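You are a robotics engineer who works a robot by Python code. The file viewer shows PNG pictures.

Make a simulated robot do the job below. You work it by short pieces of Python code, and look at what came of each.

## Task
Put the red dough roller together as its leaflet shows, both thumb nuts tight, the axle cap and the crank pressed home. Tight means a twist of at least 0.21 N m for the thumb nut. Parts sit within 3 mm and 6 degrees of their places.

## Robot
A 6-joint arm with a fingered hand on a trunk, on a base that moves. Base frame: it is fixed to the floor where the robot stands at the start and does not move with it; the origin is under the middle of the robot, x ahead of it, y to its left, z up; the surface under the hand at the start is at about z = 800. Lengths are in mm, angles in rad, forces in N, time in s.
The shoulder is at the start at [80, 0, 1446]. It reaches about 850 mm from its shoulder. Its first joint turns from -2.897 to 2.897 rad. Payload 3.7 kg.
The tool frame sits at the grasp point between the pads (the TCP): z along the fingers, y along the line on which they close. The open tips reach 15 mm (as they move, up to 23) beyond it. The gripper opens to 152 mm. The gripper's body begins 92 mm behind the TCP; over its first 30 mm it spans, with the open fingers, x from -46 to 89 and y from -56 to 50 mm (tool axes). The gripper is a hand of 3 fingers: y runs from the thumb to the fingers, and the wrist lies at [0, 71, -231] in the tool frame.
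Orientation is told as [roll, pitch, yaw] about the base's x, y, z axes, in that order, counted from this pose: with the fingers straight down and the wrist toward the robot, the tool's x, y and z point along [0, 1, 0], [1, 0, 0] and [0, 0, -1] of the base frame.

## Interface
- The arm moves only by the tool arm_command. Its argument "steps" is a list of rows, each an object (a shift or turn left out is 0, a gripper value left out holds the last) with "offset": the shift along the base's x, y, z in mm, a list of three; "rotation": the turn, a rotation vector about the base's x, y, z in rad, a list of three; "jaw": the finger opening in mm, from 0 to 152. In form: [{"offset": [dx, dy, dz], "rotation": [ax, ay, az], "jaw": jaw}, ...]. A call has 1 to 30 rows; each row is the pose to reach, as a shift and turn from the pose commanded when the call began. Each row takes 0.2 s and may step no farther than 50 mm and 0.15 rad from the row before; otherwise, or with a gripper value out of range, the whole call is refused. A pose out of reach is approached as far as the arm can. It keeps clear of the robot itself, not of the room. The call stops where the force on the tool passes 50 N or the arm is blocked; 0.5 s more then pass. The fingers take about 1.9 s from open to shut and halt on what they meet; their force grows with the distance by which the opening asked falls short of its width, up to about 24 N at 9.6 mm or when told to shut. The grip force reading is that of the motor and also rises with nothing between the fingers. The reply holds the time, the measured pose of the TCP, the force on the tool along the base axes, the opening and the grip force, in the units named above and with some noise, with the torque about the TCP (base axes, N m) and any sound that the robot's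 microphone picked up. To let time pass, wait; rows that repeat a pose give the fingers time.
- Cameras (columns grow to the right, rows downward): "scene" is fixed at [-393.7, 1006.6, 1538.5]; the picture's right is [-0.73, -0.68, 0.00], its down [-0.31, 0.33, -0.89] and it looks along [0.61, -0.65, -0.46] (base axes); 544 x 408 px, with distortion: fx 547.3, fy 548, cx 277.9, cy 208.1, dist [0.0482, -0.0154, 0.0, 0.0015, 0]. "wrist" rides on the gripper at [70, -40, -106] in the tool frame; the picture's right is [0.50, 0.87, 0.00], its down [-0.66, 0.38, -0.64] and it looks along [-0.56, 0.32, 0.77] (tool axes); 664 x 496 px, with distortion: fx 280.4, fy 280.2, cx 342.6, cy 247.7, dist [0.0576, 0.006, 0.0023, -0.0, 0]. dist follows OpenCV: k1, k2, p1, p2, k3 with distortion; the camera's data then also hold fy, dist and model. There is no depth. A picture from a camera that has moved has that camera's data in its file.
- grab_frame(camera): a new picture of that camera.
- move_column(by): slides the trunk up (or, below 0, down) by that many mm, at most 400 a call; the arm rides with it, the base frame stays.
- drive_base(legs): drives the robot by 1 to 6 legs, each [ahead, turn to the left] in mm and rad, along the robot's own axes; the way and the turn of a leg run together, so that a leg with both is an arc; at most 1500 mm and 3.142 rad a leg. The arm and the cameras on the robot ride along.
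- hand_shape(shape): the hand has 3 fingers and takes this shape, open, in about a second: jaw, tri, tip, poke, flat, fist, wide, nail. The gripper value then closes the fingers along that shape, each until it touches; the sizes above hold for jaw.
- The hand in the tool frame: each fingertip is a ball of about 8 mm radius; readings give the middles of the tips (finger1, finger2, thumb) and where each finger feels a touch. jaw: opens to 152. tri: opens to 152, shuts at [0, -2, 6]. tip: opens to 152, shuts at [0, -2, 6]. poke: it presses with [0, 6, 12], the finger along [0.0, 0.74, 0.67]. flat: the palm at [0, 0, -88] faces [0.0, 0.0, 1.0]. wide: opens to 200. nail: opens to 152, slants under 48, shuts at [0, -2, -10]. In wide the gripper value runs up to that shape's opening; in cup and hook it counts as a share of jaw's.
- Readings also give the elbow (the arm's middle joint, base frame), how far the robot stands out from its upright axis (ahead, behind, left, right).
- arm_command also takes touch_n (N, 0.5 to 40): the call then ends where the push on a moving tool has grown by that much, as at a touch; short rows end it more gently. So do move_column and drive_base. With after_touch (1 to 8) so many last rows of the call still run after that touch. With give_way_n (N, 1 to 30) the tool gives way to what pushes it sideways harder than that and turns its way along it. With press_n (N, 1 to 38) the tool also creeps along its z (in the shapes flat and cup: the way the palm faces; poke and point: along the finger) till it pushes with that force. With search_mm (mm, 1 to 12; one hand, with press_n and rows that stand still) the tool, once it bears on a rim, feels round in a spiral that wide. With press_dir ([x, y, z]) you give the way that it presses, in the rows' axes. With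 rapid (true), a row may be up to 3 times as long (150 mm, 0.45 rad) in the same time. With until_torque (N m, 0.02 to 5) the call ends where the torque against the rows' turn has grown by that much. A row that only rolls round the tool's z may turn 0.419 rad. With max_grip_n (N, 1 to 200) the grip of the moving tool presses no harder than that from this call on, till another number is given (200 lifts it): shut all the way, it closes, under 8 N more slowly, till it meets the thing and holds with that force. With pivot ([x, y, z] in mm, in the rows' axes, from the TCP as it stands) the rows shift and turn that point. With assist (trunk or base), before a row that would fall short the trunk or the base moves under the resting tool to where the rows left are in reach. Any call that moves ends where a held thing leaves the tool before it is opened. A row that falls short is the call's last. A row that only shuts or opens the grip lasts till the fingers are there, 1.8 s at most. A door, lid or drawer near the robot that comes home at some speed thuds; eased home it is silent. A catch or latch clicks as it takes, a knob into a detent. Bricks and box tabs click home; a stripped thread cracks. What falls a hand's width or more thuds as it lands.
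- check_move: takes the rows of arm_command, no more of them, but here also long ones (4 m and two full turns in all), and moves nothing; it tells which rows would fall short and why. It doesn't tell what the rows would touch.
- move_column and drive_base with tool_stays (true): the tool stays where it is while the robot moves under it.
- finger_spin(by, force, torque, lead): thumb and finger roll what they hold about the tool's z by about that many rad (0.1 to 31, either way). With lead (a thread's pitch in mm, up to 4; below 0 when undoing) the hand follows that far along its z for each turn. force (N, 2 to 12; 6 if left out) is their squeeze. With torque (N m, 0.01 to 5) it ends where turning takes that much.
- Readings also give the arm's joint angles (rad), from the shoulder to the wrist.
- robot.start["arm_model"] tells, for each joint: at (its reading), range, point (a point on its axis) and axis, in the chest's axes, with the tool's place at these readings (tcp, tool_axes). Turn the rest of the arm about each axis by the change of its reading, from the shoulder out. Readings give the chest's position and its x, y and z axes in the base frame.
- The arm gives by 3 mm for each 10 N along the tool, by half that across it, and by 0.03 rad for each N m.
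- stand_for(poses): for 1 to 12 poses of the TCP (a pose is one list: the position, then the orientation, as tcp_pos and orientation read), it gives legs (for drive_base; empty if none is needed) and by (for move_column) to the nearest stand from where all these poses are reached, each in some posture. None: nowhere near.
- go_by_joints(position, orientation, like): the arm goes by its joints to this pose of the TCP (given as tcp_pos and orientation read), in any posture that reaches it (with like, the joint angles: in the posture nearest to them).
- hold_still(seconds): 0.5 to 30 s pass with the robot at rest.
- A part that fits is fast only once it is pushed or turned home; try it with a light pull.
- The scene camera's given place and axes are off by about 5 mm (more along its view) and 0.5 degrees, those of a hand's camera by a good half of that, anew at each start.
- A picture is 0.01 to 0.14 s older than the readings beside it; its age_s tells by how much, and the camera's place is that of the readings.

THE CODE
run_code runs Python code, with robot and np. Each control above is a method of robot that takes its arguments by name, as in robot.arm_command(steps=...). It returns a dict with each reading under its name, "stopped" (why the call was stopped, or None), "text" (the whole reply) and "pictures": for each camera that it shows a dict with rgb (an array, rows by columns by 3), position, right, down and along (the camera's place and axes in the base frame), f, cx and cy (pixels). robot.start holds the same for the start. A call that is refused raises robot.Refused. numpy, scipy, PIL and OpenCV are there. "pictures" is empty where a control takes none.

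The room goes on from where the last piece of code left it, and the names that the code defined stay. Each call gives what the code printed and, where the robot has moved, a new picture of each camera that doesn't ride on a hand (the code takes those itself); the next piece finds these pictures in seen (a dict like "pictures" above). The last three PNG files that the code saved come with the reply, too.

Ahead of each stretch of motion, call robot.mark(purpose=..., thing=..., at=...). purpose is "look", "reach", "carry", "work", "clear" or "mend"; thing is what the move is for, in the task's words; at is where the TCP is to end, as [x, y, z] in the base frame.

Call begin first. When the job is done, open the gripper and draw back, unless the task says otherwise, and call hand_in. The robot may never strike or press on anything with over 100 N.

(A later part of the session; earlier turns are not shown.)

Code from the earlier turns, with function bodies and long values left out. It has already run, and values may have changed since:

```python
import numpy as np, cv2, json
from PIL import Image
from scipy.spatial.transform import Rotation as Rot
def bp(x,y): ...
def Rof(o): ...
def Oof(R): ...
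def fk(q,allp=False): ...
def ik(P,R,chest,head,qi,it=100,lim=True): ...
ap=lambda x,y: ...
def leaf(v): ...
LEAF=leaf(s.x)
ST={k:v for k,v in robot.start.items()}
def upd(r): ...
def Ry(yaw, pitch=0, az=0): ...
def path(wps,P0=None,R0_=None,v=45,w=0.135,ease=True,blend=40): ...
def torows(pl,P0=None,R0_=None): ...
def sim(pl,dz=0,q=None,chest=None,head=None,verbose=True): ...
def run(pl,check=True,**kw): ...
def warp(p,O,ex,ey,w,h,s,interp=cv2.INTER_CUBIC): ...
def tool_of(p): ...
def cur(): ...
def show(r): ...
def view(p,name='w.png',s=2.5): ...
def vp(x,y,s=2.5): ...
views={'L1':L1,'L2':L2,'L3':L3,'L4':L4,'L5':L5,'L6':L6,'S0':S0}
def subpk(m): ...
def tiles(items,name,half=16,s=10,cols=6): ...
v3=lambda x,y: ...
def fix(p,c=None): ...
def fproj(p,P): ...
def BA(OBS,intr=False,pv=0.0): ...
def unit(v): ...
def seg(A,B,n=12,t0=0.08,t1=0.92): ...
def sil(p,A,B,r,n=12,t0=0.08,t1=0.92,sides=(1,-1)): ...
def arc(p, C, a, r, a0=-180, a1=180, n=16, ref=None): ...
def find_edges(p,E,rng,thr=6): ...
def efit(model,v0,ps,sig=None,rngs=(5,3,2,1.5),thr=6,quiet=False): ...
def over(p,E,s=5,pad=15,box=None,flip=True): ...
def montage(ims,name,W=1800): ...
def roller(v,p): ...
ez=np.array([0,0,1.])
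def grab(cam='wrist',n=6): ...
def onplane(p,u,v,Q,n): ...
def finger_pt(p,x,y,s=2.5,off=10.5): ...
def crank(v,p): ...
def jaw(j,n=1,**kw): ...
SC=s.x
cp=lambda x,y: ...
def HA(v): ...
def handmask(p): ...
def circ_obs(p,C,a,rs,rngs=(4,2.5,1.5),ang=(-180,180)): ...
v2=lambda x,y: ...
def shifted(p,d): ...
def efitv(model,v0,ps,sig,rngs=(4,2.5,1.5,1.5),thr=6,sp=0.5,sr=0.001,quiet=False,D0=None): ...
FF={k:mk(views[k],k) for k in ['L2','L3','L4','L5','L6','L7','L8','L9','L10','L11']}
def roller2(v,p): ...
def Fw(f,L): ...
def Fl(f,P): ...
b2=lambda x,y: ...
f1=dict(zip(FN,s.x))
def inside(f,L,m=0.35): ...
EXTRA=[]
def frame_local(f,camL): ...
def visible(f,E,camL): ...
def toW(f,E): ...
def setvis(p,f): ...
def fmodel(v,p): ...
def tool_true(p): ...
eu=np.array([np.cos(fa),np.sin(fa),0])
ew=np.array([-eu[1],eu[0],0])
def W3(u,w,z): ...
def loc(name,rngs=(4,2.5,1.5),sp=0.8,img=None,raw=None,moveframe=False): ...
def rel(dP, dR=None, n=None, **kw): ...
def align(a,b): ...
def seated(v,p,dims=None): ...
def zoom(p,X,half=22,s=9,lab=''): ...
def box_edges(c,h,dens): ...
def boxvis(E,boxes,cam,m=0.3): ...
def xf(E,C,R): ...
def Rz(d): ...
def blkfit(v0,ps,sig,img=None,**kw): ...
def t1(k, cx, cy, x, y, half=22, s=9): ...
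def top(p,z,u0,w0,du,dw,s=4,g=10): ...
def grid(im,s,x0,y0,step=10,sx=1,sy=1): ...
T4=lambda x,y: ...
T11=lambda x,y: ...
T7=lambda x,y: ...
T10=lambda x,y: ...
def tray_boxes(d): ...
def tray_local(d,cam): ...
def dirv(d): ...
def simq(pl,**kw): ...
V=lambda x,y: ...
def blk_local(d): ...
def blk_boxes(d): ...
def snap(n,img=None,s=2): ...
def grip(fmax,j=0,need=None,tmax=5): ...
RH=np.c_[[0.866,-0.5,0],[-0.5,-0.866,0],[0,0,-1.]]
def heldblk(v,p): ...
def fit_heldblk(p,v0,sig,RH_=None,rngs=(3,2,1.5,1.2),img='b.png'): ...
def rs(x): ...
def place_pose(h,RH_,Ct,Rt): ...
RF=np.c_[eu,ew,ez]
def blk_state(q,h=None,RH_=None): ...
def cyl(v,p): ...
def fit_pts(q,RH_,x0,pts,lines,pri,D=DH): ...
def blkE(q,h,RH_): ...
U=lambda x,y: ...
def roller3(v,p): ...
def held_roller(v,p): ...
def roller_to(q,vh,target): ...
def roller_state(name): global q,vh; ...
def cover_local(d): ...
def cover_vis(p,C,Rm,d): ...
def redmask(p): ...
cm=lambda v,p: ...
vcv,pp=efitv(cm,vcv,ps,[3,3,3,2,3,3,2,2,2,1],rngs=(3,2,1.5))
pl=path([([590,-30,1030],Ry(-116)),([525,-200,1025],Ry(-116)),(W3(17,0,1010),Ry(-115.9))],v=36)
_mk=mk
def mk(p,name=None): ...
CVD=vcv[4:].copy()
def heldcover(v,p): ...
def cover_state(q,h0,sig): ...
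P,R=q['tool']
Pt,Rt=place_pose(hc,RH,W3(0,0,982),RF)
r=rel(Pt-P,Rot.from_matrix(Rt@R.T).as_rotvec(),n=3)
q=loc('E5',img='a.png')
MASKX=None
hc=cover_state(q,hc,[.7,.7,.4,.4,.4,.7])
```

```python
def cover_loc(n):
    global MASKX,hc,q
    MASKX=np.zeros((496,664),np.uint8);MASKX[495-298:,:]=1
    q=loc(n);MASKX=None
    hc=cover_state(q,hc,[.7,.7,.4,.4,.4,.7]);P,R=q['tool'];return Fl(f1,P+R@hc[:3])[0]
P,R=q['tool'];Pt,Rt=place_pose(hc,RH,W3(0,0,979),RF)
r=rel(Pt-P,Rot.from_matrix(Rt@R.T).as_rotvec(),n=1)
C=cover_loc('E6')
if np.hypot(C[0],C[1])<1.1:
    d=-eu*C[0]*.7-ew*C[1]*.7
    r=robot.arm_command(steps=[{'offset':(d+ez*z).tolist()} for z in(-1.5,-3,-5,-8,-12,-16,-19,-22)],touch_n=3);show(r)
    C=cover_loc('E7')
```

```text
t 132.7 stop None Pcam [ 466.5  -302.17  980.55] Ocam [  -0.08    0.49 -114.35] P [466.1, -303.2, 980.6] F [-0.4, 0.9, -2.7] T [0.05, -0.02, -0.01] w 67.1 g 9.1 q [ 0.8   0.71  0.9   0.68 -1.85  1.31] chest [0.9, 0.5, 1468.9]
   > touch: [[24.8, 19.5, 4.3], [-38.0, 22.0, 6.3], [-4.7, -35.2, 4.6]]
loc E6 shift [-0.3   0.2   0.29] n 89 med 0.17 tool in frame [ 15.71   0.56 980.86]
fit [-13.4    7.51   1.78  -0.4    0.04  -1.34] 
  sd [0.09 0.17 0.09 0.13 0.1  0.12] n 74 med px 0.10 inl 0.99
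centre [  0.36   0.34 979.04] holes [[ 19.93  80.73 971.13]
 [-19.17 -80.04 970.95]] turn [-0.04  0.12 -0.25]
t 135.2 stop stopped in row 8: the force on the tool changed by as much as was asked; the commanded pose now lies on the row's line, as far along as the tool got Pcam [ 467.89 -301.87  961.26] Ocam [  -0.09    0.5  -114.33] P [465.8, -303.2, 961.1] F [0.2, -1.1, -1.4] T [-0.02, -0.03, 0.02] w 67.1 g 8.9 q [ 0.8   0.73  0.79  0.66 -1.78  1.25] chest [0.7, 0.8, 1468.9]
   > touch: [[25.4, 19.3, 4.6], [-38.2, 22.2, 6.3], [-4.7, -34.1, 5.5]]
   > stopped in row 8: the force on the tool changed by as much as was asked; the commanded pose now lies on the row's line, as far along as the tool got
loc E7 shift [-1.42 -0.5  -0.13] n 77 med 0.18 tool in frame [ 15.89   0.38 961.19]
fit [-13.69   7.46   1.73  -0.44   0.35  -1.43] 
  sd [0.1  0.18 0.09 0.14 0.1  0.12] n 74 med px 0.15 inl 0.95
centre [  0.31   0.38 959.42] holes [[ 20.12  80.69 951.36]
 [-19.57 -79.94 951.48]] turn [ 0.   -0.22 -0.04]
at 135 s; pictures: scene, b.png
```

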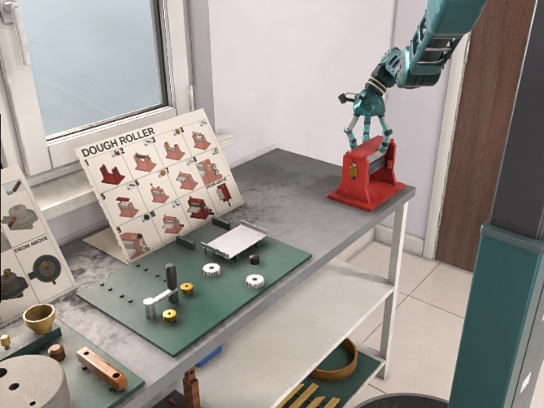

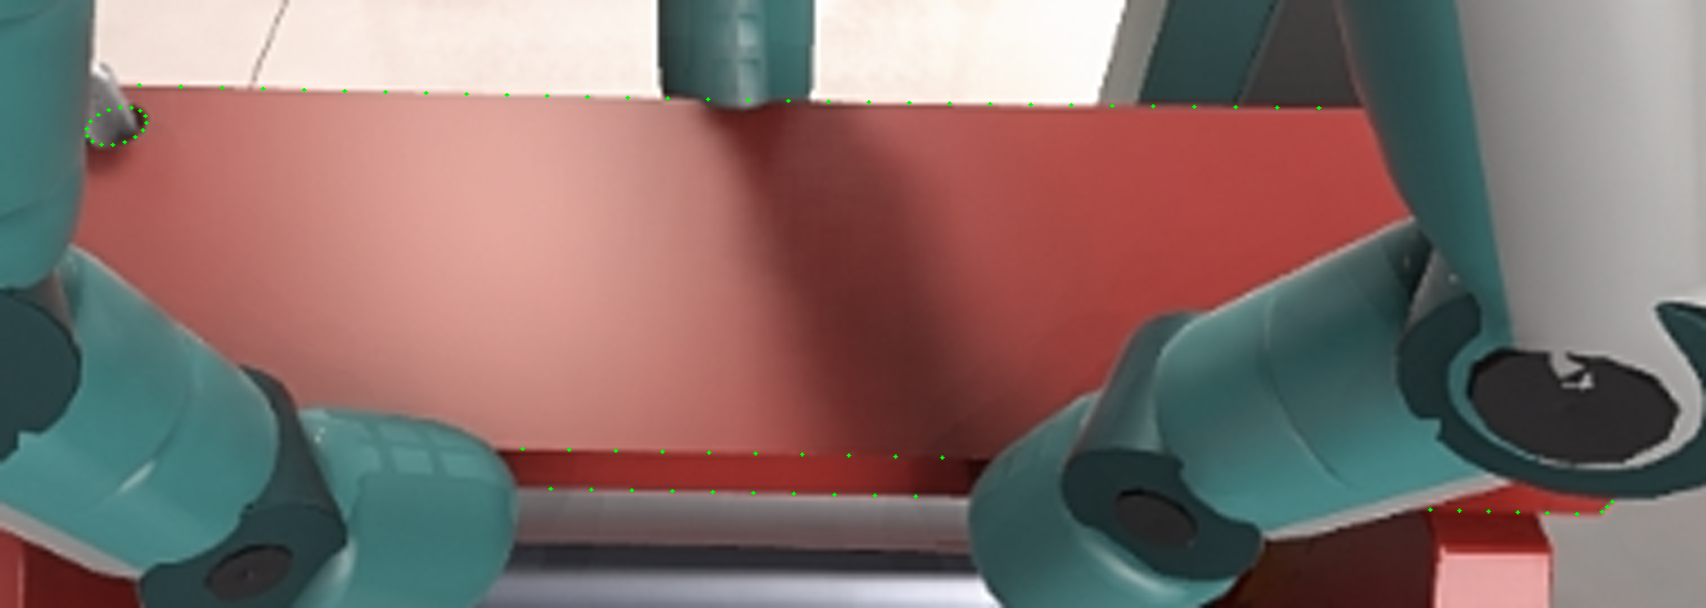

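```python
robot.mark(purpose='clear',thing='cover',at=W3(16,0,1010).round().tolist())
r=jaw(98)
r=rel(ez*52,n=3)
view(grab(),'a.png',2)
montage([zoom(FF['E3'],[431,470,850],half=85,s=5,lab='E3'),zoom(FF['L6'],[431,470,850],half=65,s=6,lab='L6'),zoom(FF['C2'],[439,405,820],half=45,s=8,lab='C2'),zoom(FF['D2'],[525,280,820],half=45,s=8,lab='D2')],'b.png')
```

```text
t 136.3 stop None Pcam [ 465.96 -301.89  959.93] Ocam [   0.      0.53 -114.33] P [465.1, -302.3, 960.9] F [0.5, -0.7, -0.2] T [-0.01, 0.02, 0.0] w 99.0 g 0.0 q [ 0.8   0.73  0.8   0.66 -1.78  1.25] chest [0.4, 0.9, 1468.9]
   > mean force: [0.08, 0.21, -0.37]
tips [[49.7, 29.2, 5.9], [-49.6, 28.1, 6.3], [0.1, -58.2, 5.9]]
t 137.4 stop None Pcam [ 465.68 -302.04 1012.24] Ocam [  -0.15    0.49 -114.33] P [464.7, -302.6, 1012.7] F [0.2, -0.2, -0.6] T [-0.02, 0.01, 0.0] w 99.1 g 0.0 q [ 0.8   0.71  1.03  0.7  -1.95  1.39] chest [0.6, 0.9, 1468.9]
at 137 s; pictures: scene, a.png, b.png
```

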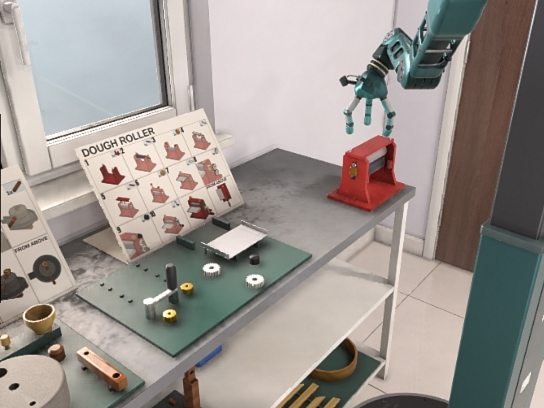

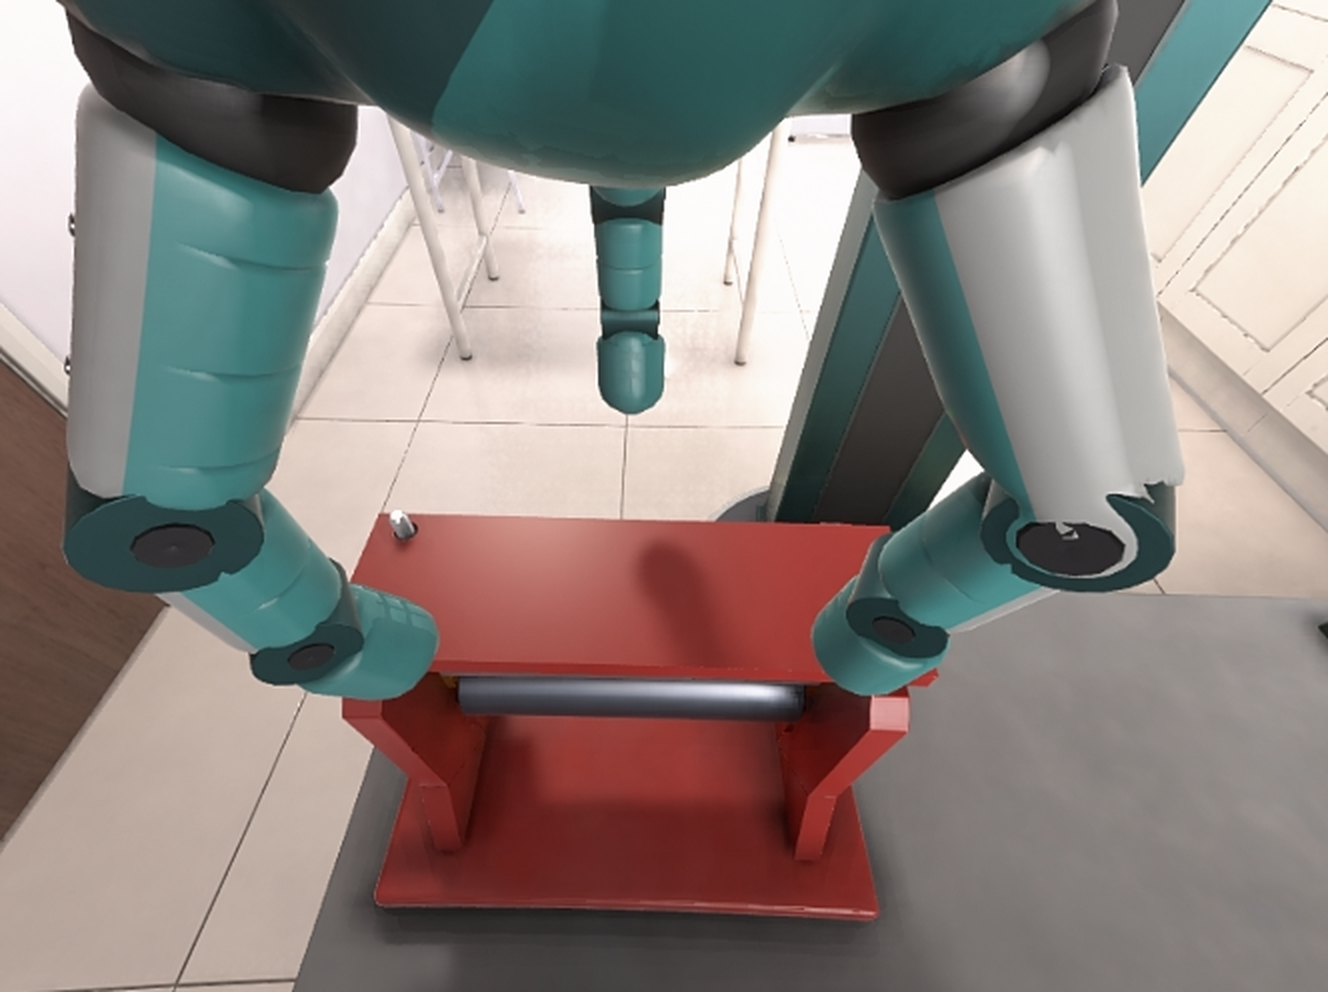

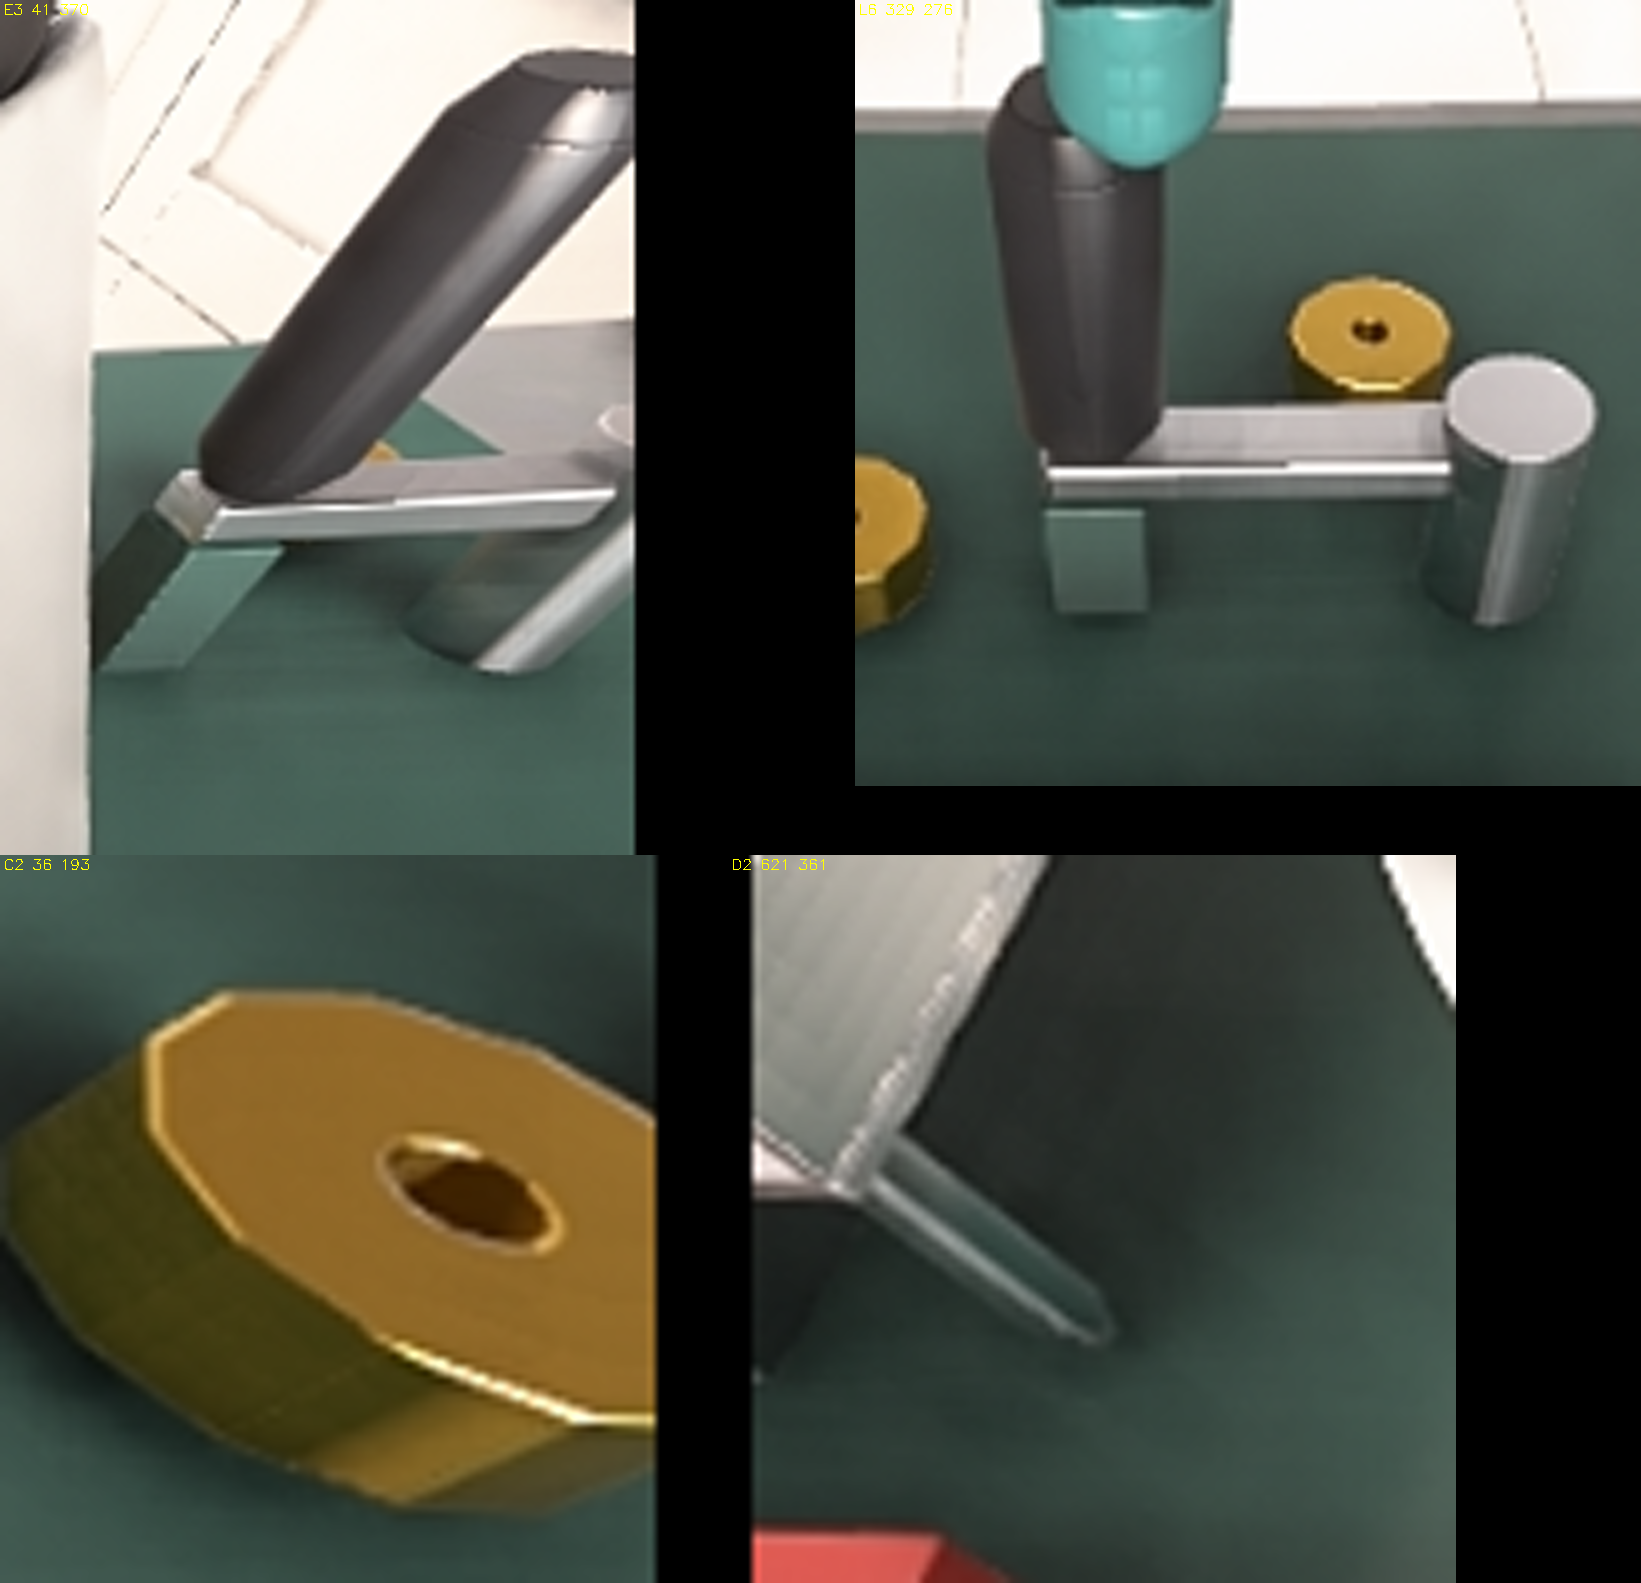

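```python
def crank_local(d,cam):
    La,rh,zh,aw,z0,z1,rg,zg0,zg1,zt,rt=d;pl={'position':cam};G=np.array([0,-La,0.])
    return np.vstack([arc(pl,ez*zh,ez,rh,n=16),sil(pl,ez*3,ez*(z0-3),rh,6),arc(pl,ez*0.,ez,rh,-60,60,n=6),sil(pl,G+ez*zg0,G+ez*zg1,rg,10),arc(pl,G+ez*zt,ez,rt,n=12),
      seg((aw,-La+14,z1),(aw,-14,z1),8),seg((-aw,-La+14,z1),(-aw,-14,z1),8),seg((aw,-La+14,z0),(aw,-14,z0),8)])
vk=np.array([429.4,509.3,808,4.3,65,11,39.5,7,31,37,11,44,88,95,7.5])
km=lambda v,p:xf(crank_local(v[4:],Rz(v[3]).T@(p['position']-v[:3])),v[:3],Rz(v[3]))
ps=[FF[k] for k in('L4','L5','L6','L11','E1','E3','D1')]
vk,pp=efitv(km,vk,ps,[2,2,.7,2,3,1,2,2,3,3,2,.01,.01,4,2],rngs=(4,3,2,1.5))
ims=[over(p,km(vk,p),s=4) for p in pp]
def nutm(v,p):
    C=np.array(v[:3]);return np.vstack([arc(p,C,ez,v[3],n=24),arc(p,C-ez*v[4],ez,v[3],-60,60,n=10),arc(p,C,ez,v[5],n=10)])
vn1,pp=efitv(nutm,[439.4,404.9,826,13.8,13,3],[FF[k] for k in('L6','L7','L8','L9','C1','C2','D1','L4')],[2,2,2,1,3,1],rngs=(3,2,1.5));ims+=[over(p,nutm(vn1,p),s=5,pad=6) for p in pp]
vn2,pp=efitv(nutm,[390.4,489.2,*vn1[2:]],[FF[k] for k in('L5','L6','L7','L11')],[2,2,.2,.01,.01,.01],rngs=(3,2,1.5))
montage(ims,'a.png')
```

```text
fit [429.64 510.21 808.67   4.6   64.21  11.07  38.81   6.76  32.06  33.44  11.09  44.    88.    94.17   7.91] 
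  sd [0.39 0.28 0.42 0.1  0.12 0.04 0.11 0.05 0.13 0.11 0.03 0.01 0.01 0.18 0.06] n 500 med px 0.19 inl 0.86 
  views [[-0.4, 0.0, 0.3], [0.4, 0.8, -0.6], [0.5, -0.1, 0.1], [-0.2, -0.3, 0.0], [-0.7, -0.3, 0.1], [-0.1, -0.5, 0.4], [0.6, 0.3, -0.6]]
fit [439.3  404.64 825.82  13.76  11.57   3.13] 
  sd [0.32 0.21 0.34 0.03 0.07 0.03] n 341 med px 0.18 inl 0.92 
  views [[0.4, -0.9, 0.2], [0.5, -0.1, -0.1], [-0.0, 0.2, 0.3], [0.3, 0.5, -0.3], [-0.3, 0.9, -0.2], [-0.9, 0.0, 0.1], [0.4, -0.3, -0.3], [-0.4, -0.3, 0.2]]
fit [390.07 489.67 825.88  13.76  11.57   3.12] 
  sd [0.41 0.31 0.19 0.01 0.01 0.01] n 165 med px 0.19 inl 0.88 
  views [[0.2, 0.4, -0.2], [-0.1, -0.4, -0.1], [0.3, 0.5, -0.2], [-0.4, -0.4, 0.1]]
at 137 s; pictures: a.png
```

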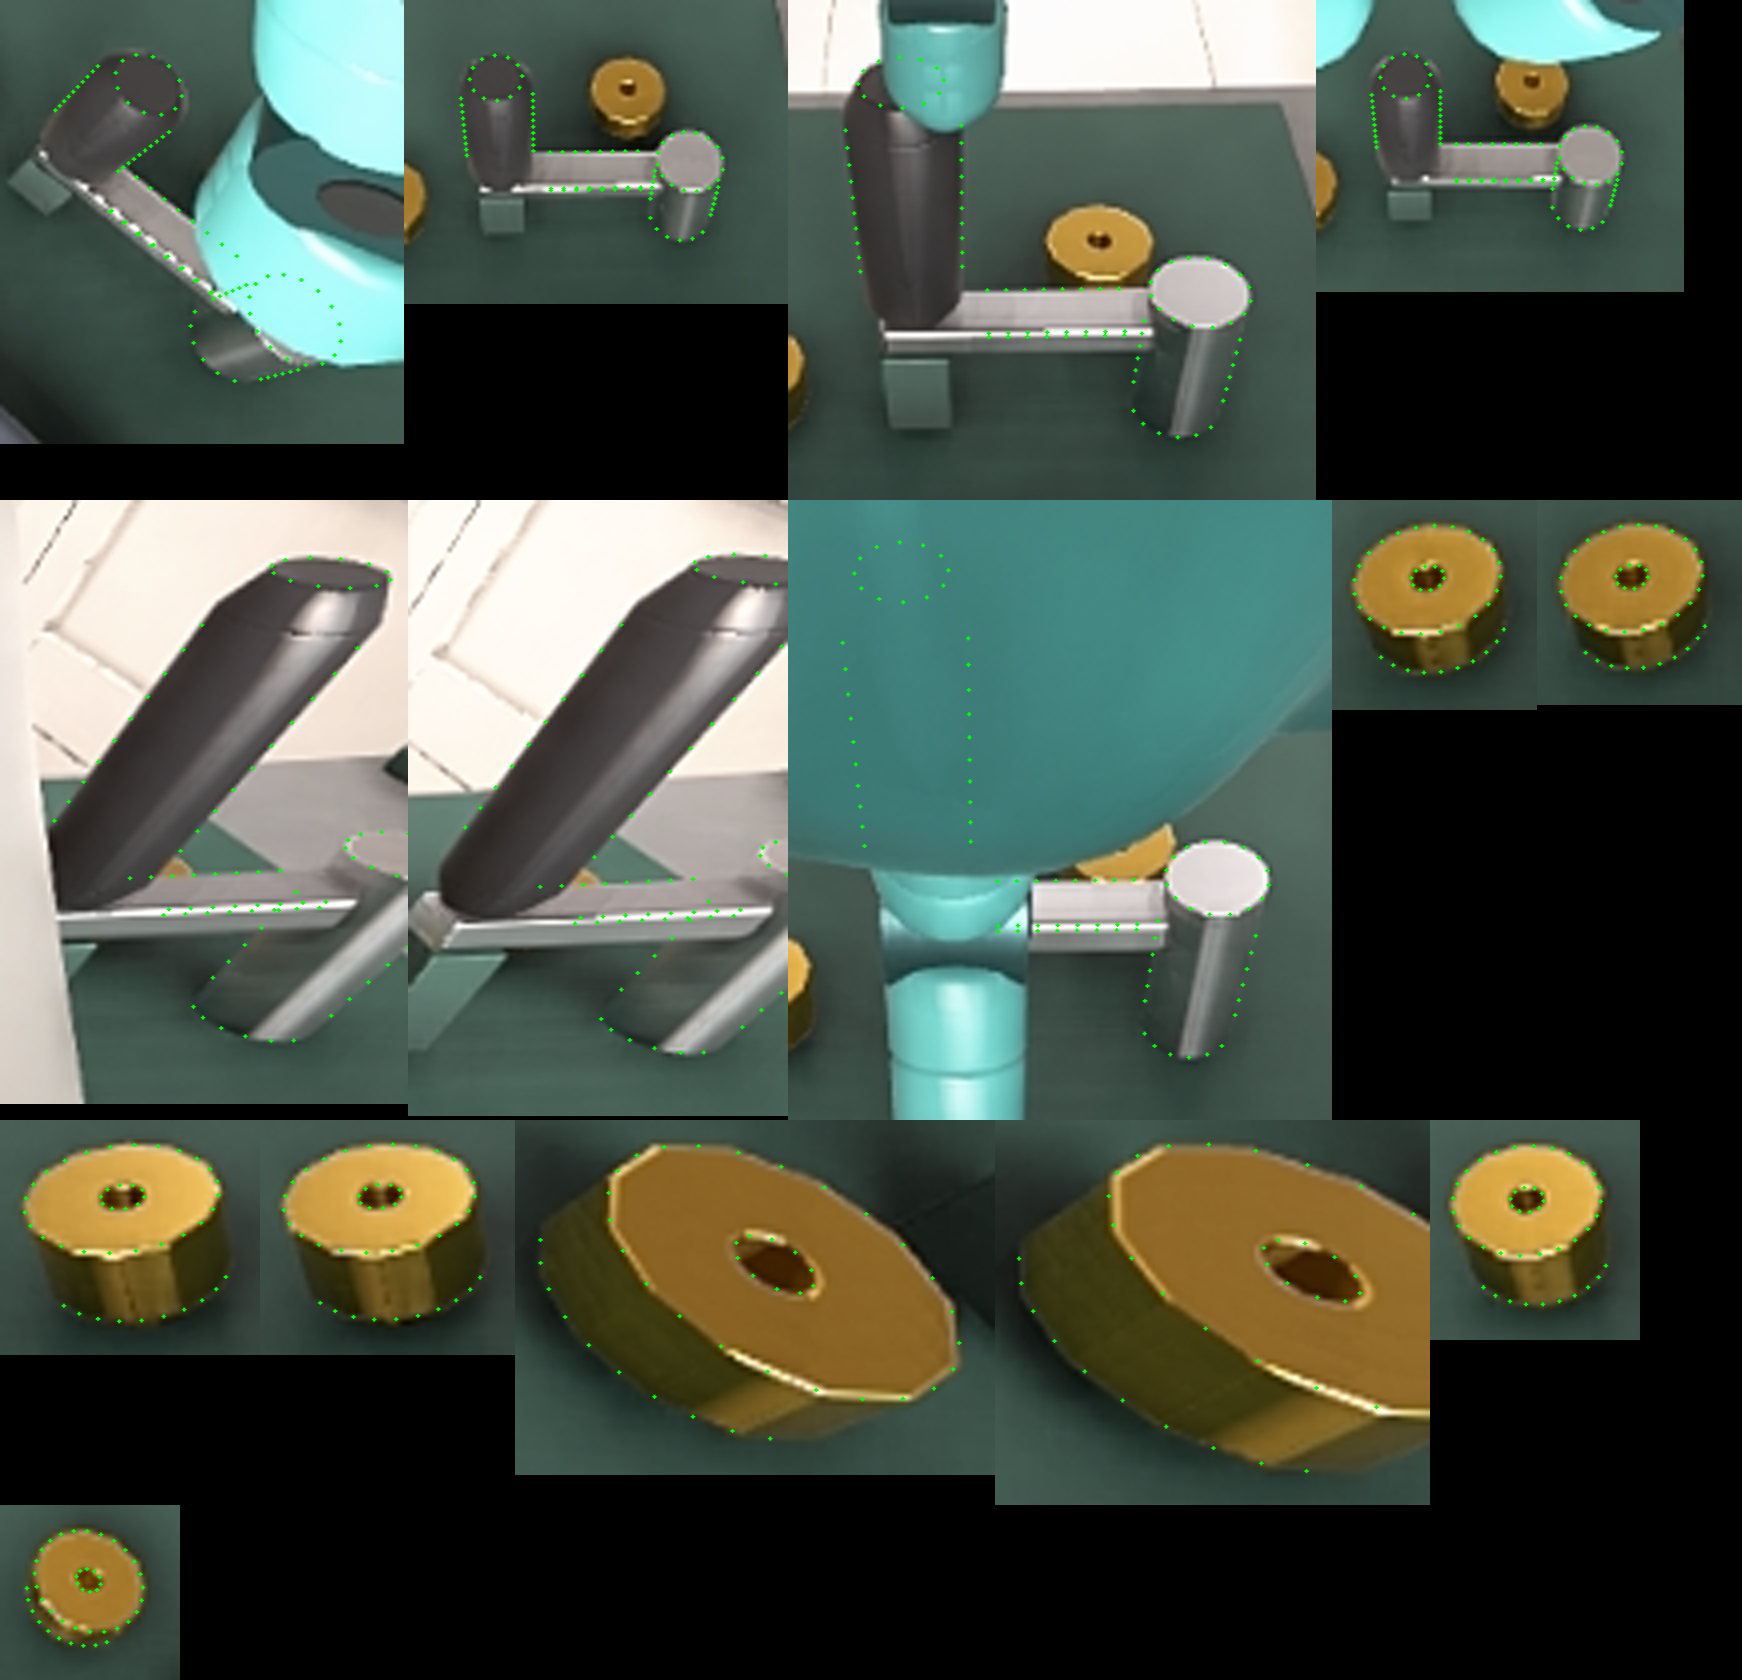

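```python
import inspect
S1=grab('scene',8); views['S1']=S1; FF['S1']=fix(S1,SC)
Image.fromarray(S1['rgb']).resize((1632,1224),Image.LANCZOS).save('s.png')
snap('F0','w.png',2)
```

```text
at 137 s; pictures: s.png, w.png
```

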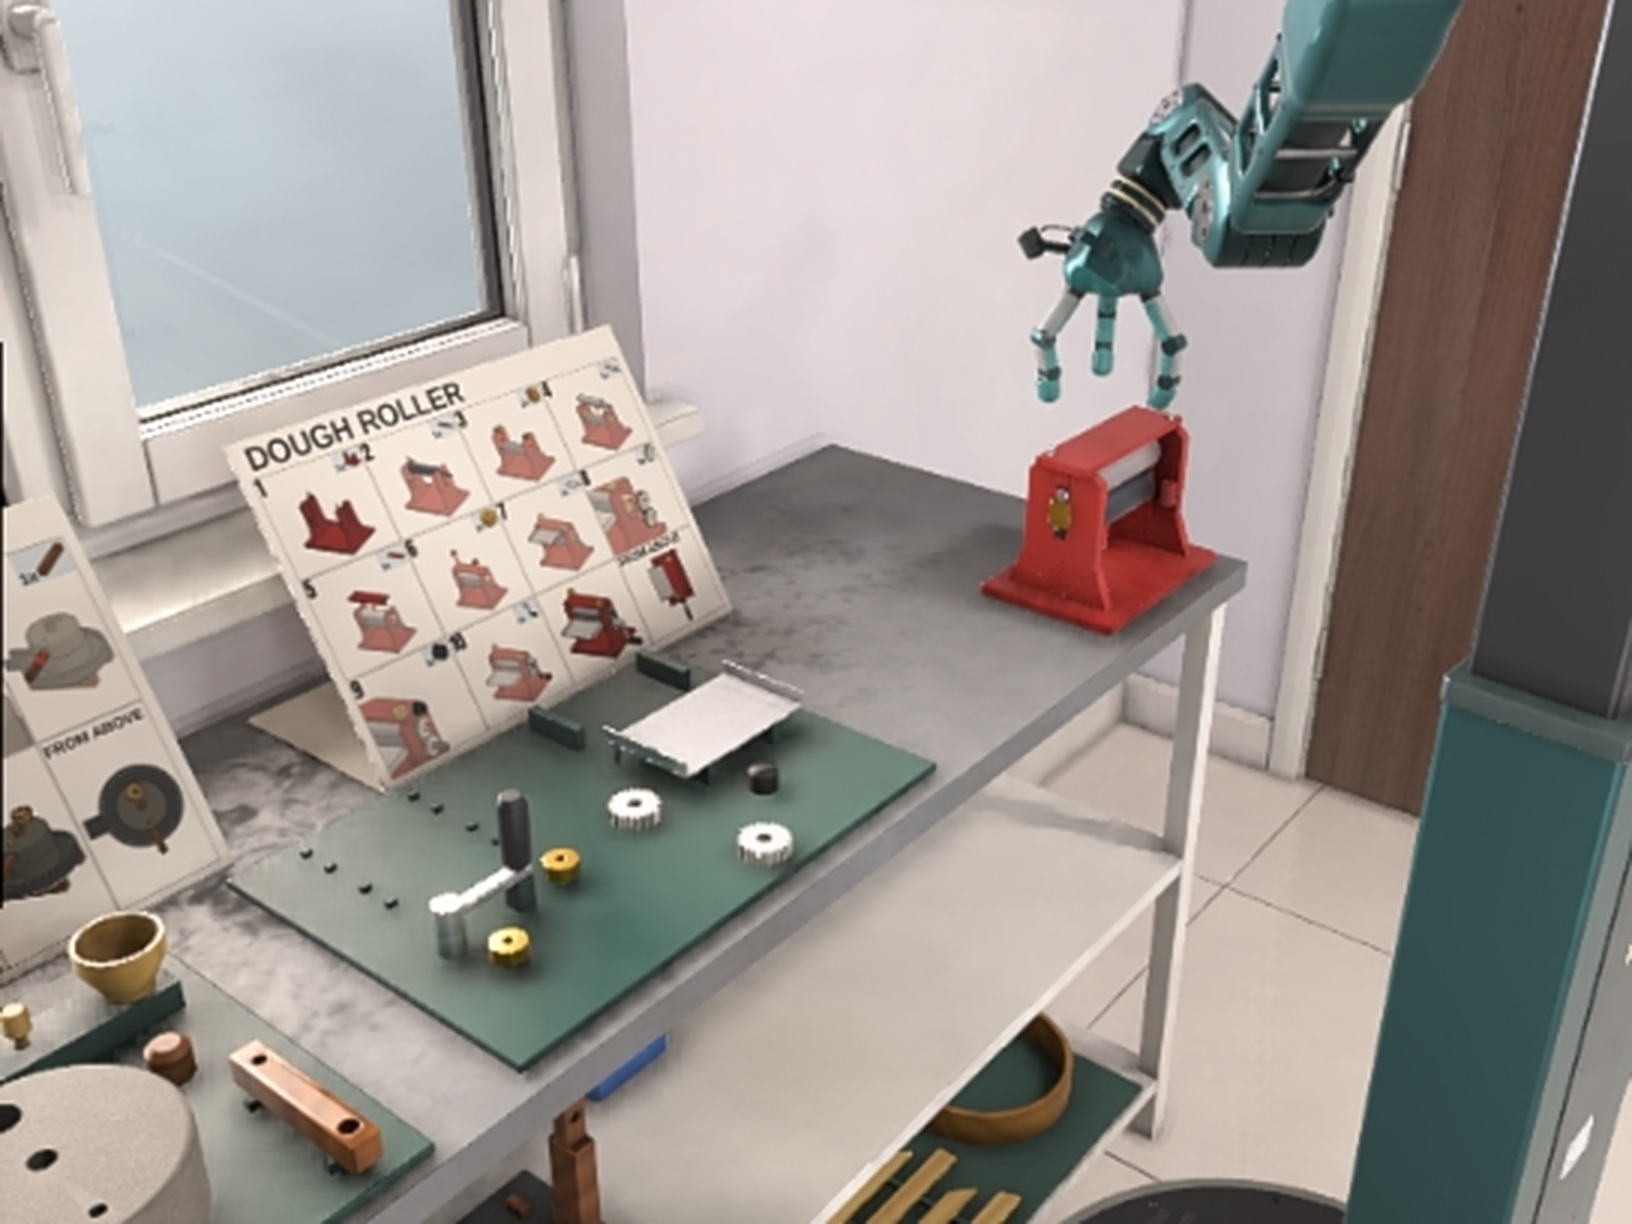

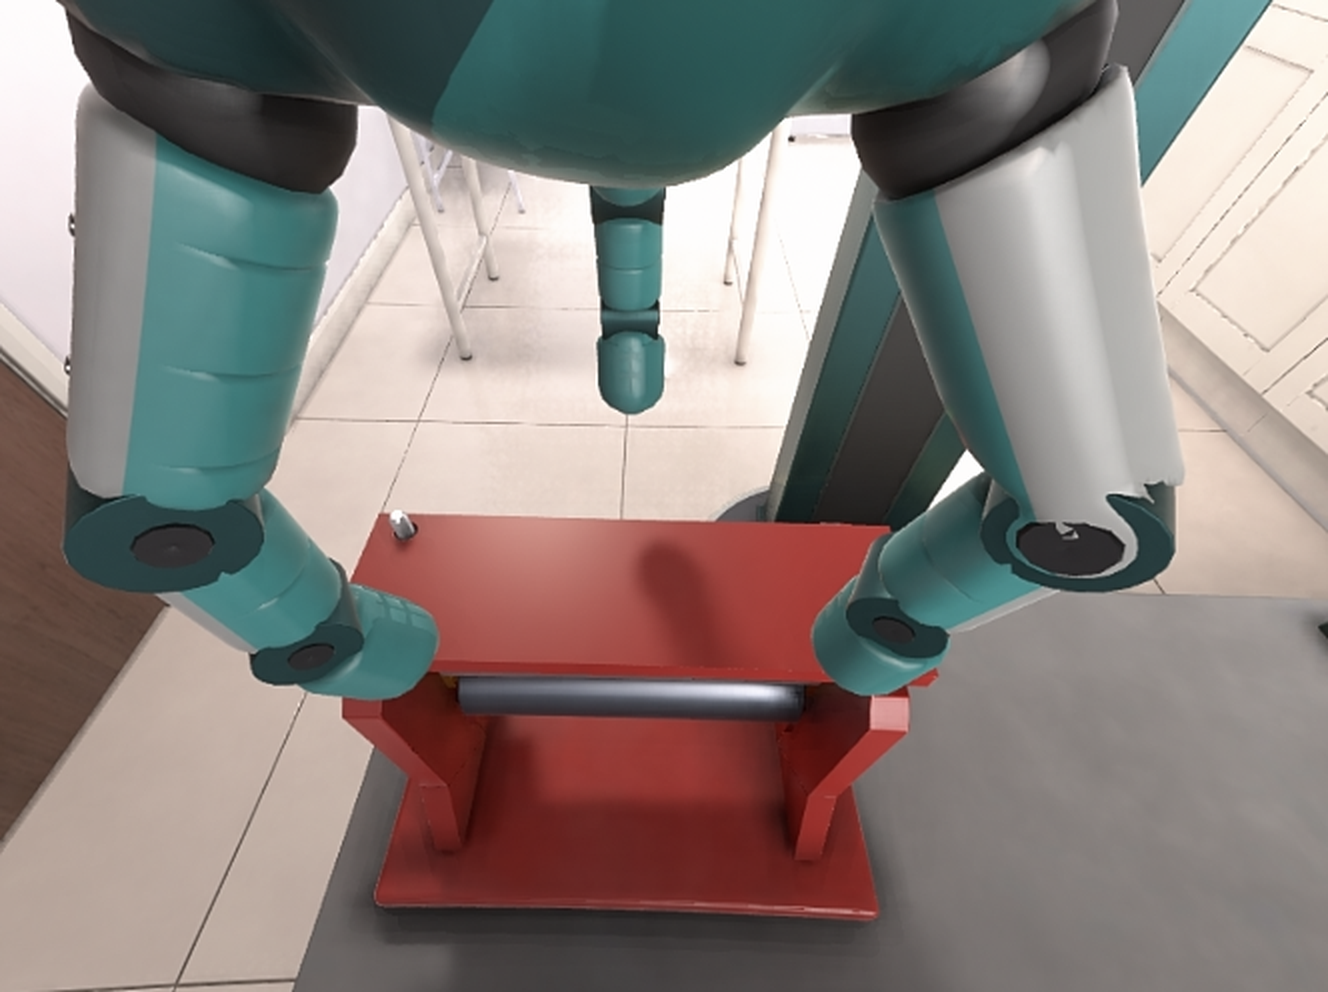

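```python
a=views['S0']['rgb'];b=S1['rgb']
ims=[cv2.resize(x[200:370,70:320],None,fx=3.5,fy=3.5,interpolation=cv2.INTER_CUBIC) for x in (a,b)]
montage(ims,'a.png')
for k in ['L2','L3','L4','L5','L6','L7','L8','L9','L10','L11','A1','A2','A3','A4','A5','B1','B2','B3','B4','C1','C2','D1','D2','E1','E2']:
    print(k,np.round(FF[k]['position']),np.round(FF[k]['along'],2))
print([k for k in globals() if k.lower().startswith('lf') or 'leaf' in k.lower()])
import os;print([f for f in os.listdir('.') if f.endswith('png')])
```

```text
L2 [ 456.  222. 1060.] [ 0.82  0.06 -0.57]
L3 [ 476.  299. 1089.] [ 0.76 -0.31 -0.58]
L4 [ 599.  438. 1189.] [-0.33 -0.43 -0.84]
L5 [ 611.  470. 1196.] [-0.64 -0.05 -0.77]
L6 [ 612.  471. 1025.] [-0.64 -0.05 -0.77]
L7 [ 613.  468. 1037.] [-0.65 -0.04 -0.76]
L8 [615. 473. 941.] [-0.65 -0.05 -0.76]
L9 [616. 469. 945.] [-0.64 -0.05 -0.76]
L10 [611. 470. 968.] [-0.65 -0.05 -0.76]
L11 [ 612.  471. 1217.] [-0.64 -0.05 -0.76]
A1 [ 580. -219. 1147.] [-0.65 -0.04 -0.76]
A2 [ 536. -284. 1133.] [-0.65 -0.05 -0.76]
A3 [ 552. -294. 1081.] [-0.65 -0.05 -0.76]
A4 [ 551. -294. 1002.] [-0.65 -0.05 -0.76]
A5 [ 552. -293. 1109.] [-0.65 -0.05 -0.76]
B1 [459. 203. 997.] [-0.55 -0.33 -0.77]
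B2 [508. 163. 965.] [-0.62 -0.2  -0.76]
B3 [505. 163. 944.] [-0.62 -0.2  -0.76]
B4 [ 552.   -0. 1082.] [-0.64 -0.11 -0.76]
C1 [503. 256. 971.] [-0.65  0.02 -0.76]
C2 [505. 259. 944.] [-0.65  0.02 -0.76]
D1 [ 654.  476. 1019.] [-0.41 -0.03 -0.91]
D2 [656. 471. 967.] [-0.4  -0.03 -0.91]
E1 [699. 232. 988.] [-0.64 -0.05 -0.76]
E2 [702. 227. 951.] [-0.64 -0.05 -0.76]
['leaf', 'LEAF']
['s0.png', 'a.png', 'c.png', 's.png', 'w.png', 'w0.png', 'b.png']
at 137 s; pictures: a.png
```

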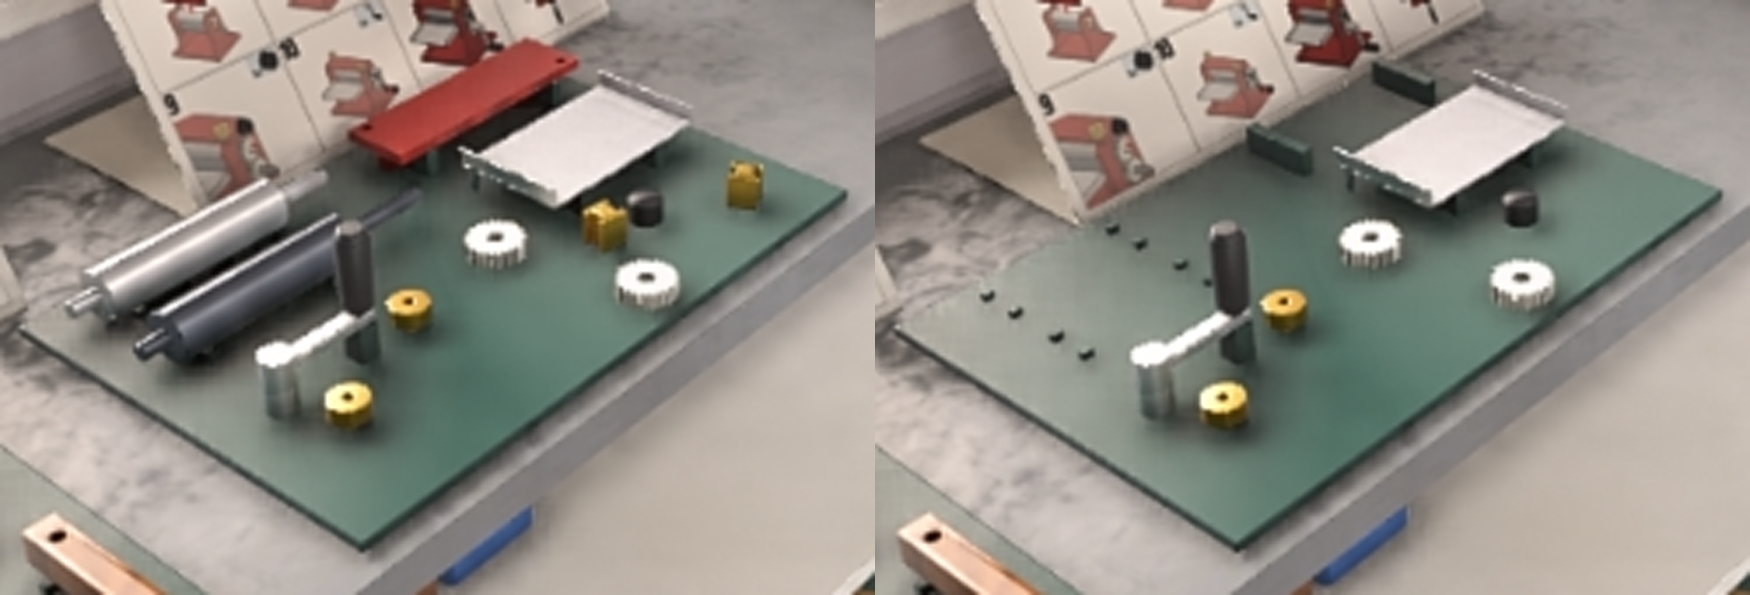

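```python
print(LEAF if not hasattr(LEAF,'shape') else LEAF.shape)
view(views['L2'],'a.png',2.5);view(views['L3'],'b.png',2.5)
```

```text
(4, 3)
at 137 s; pictures: a.png, b.png
```

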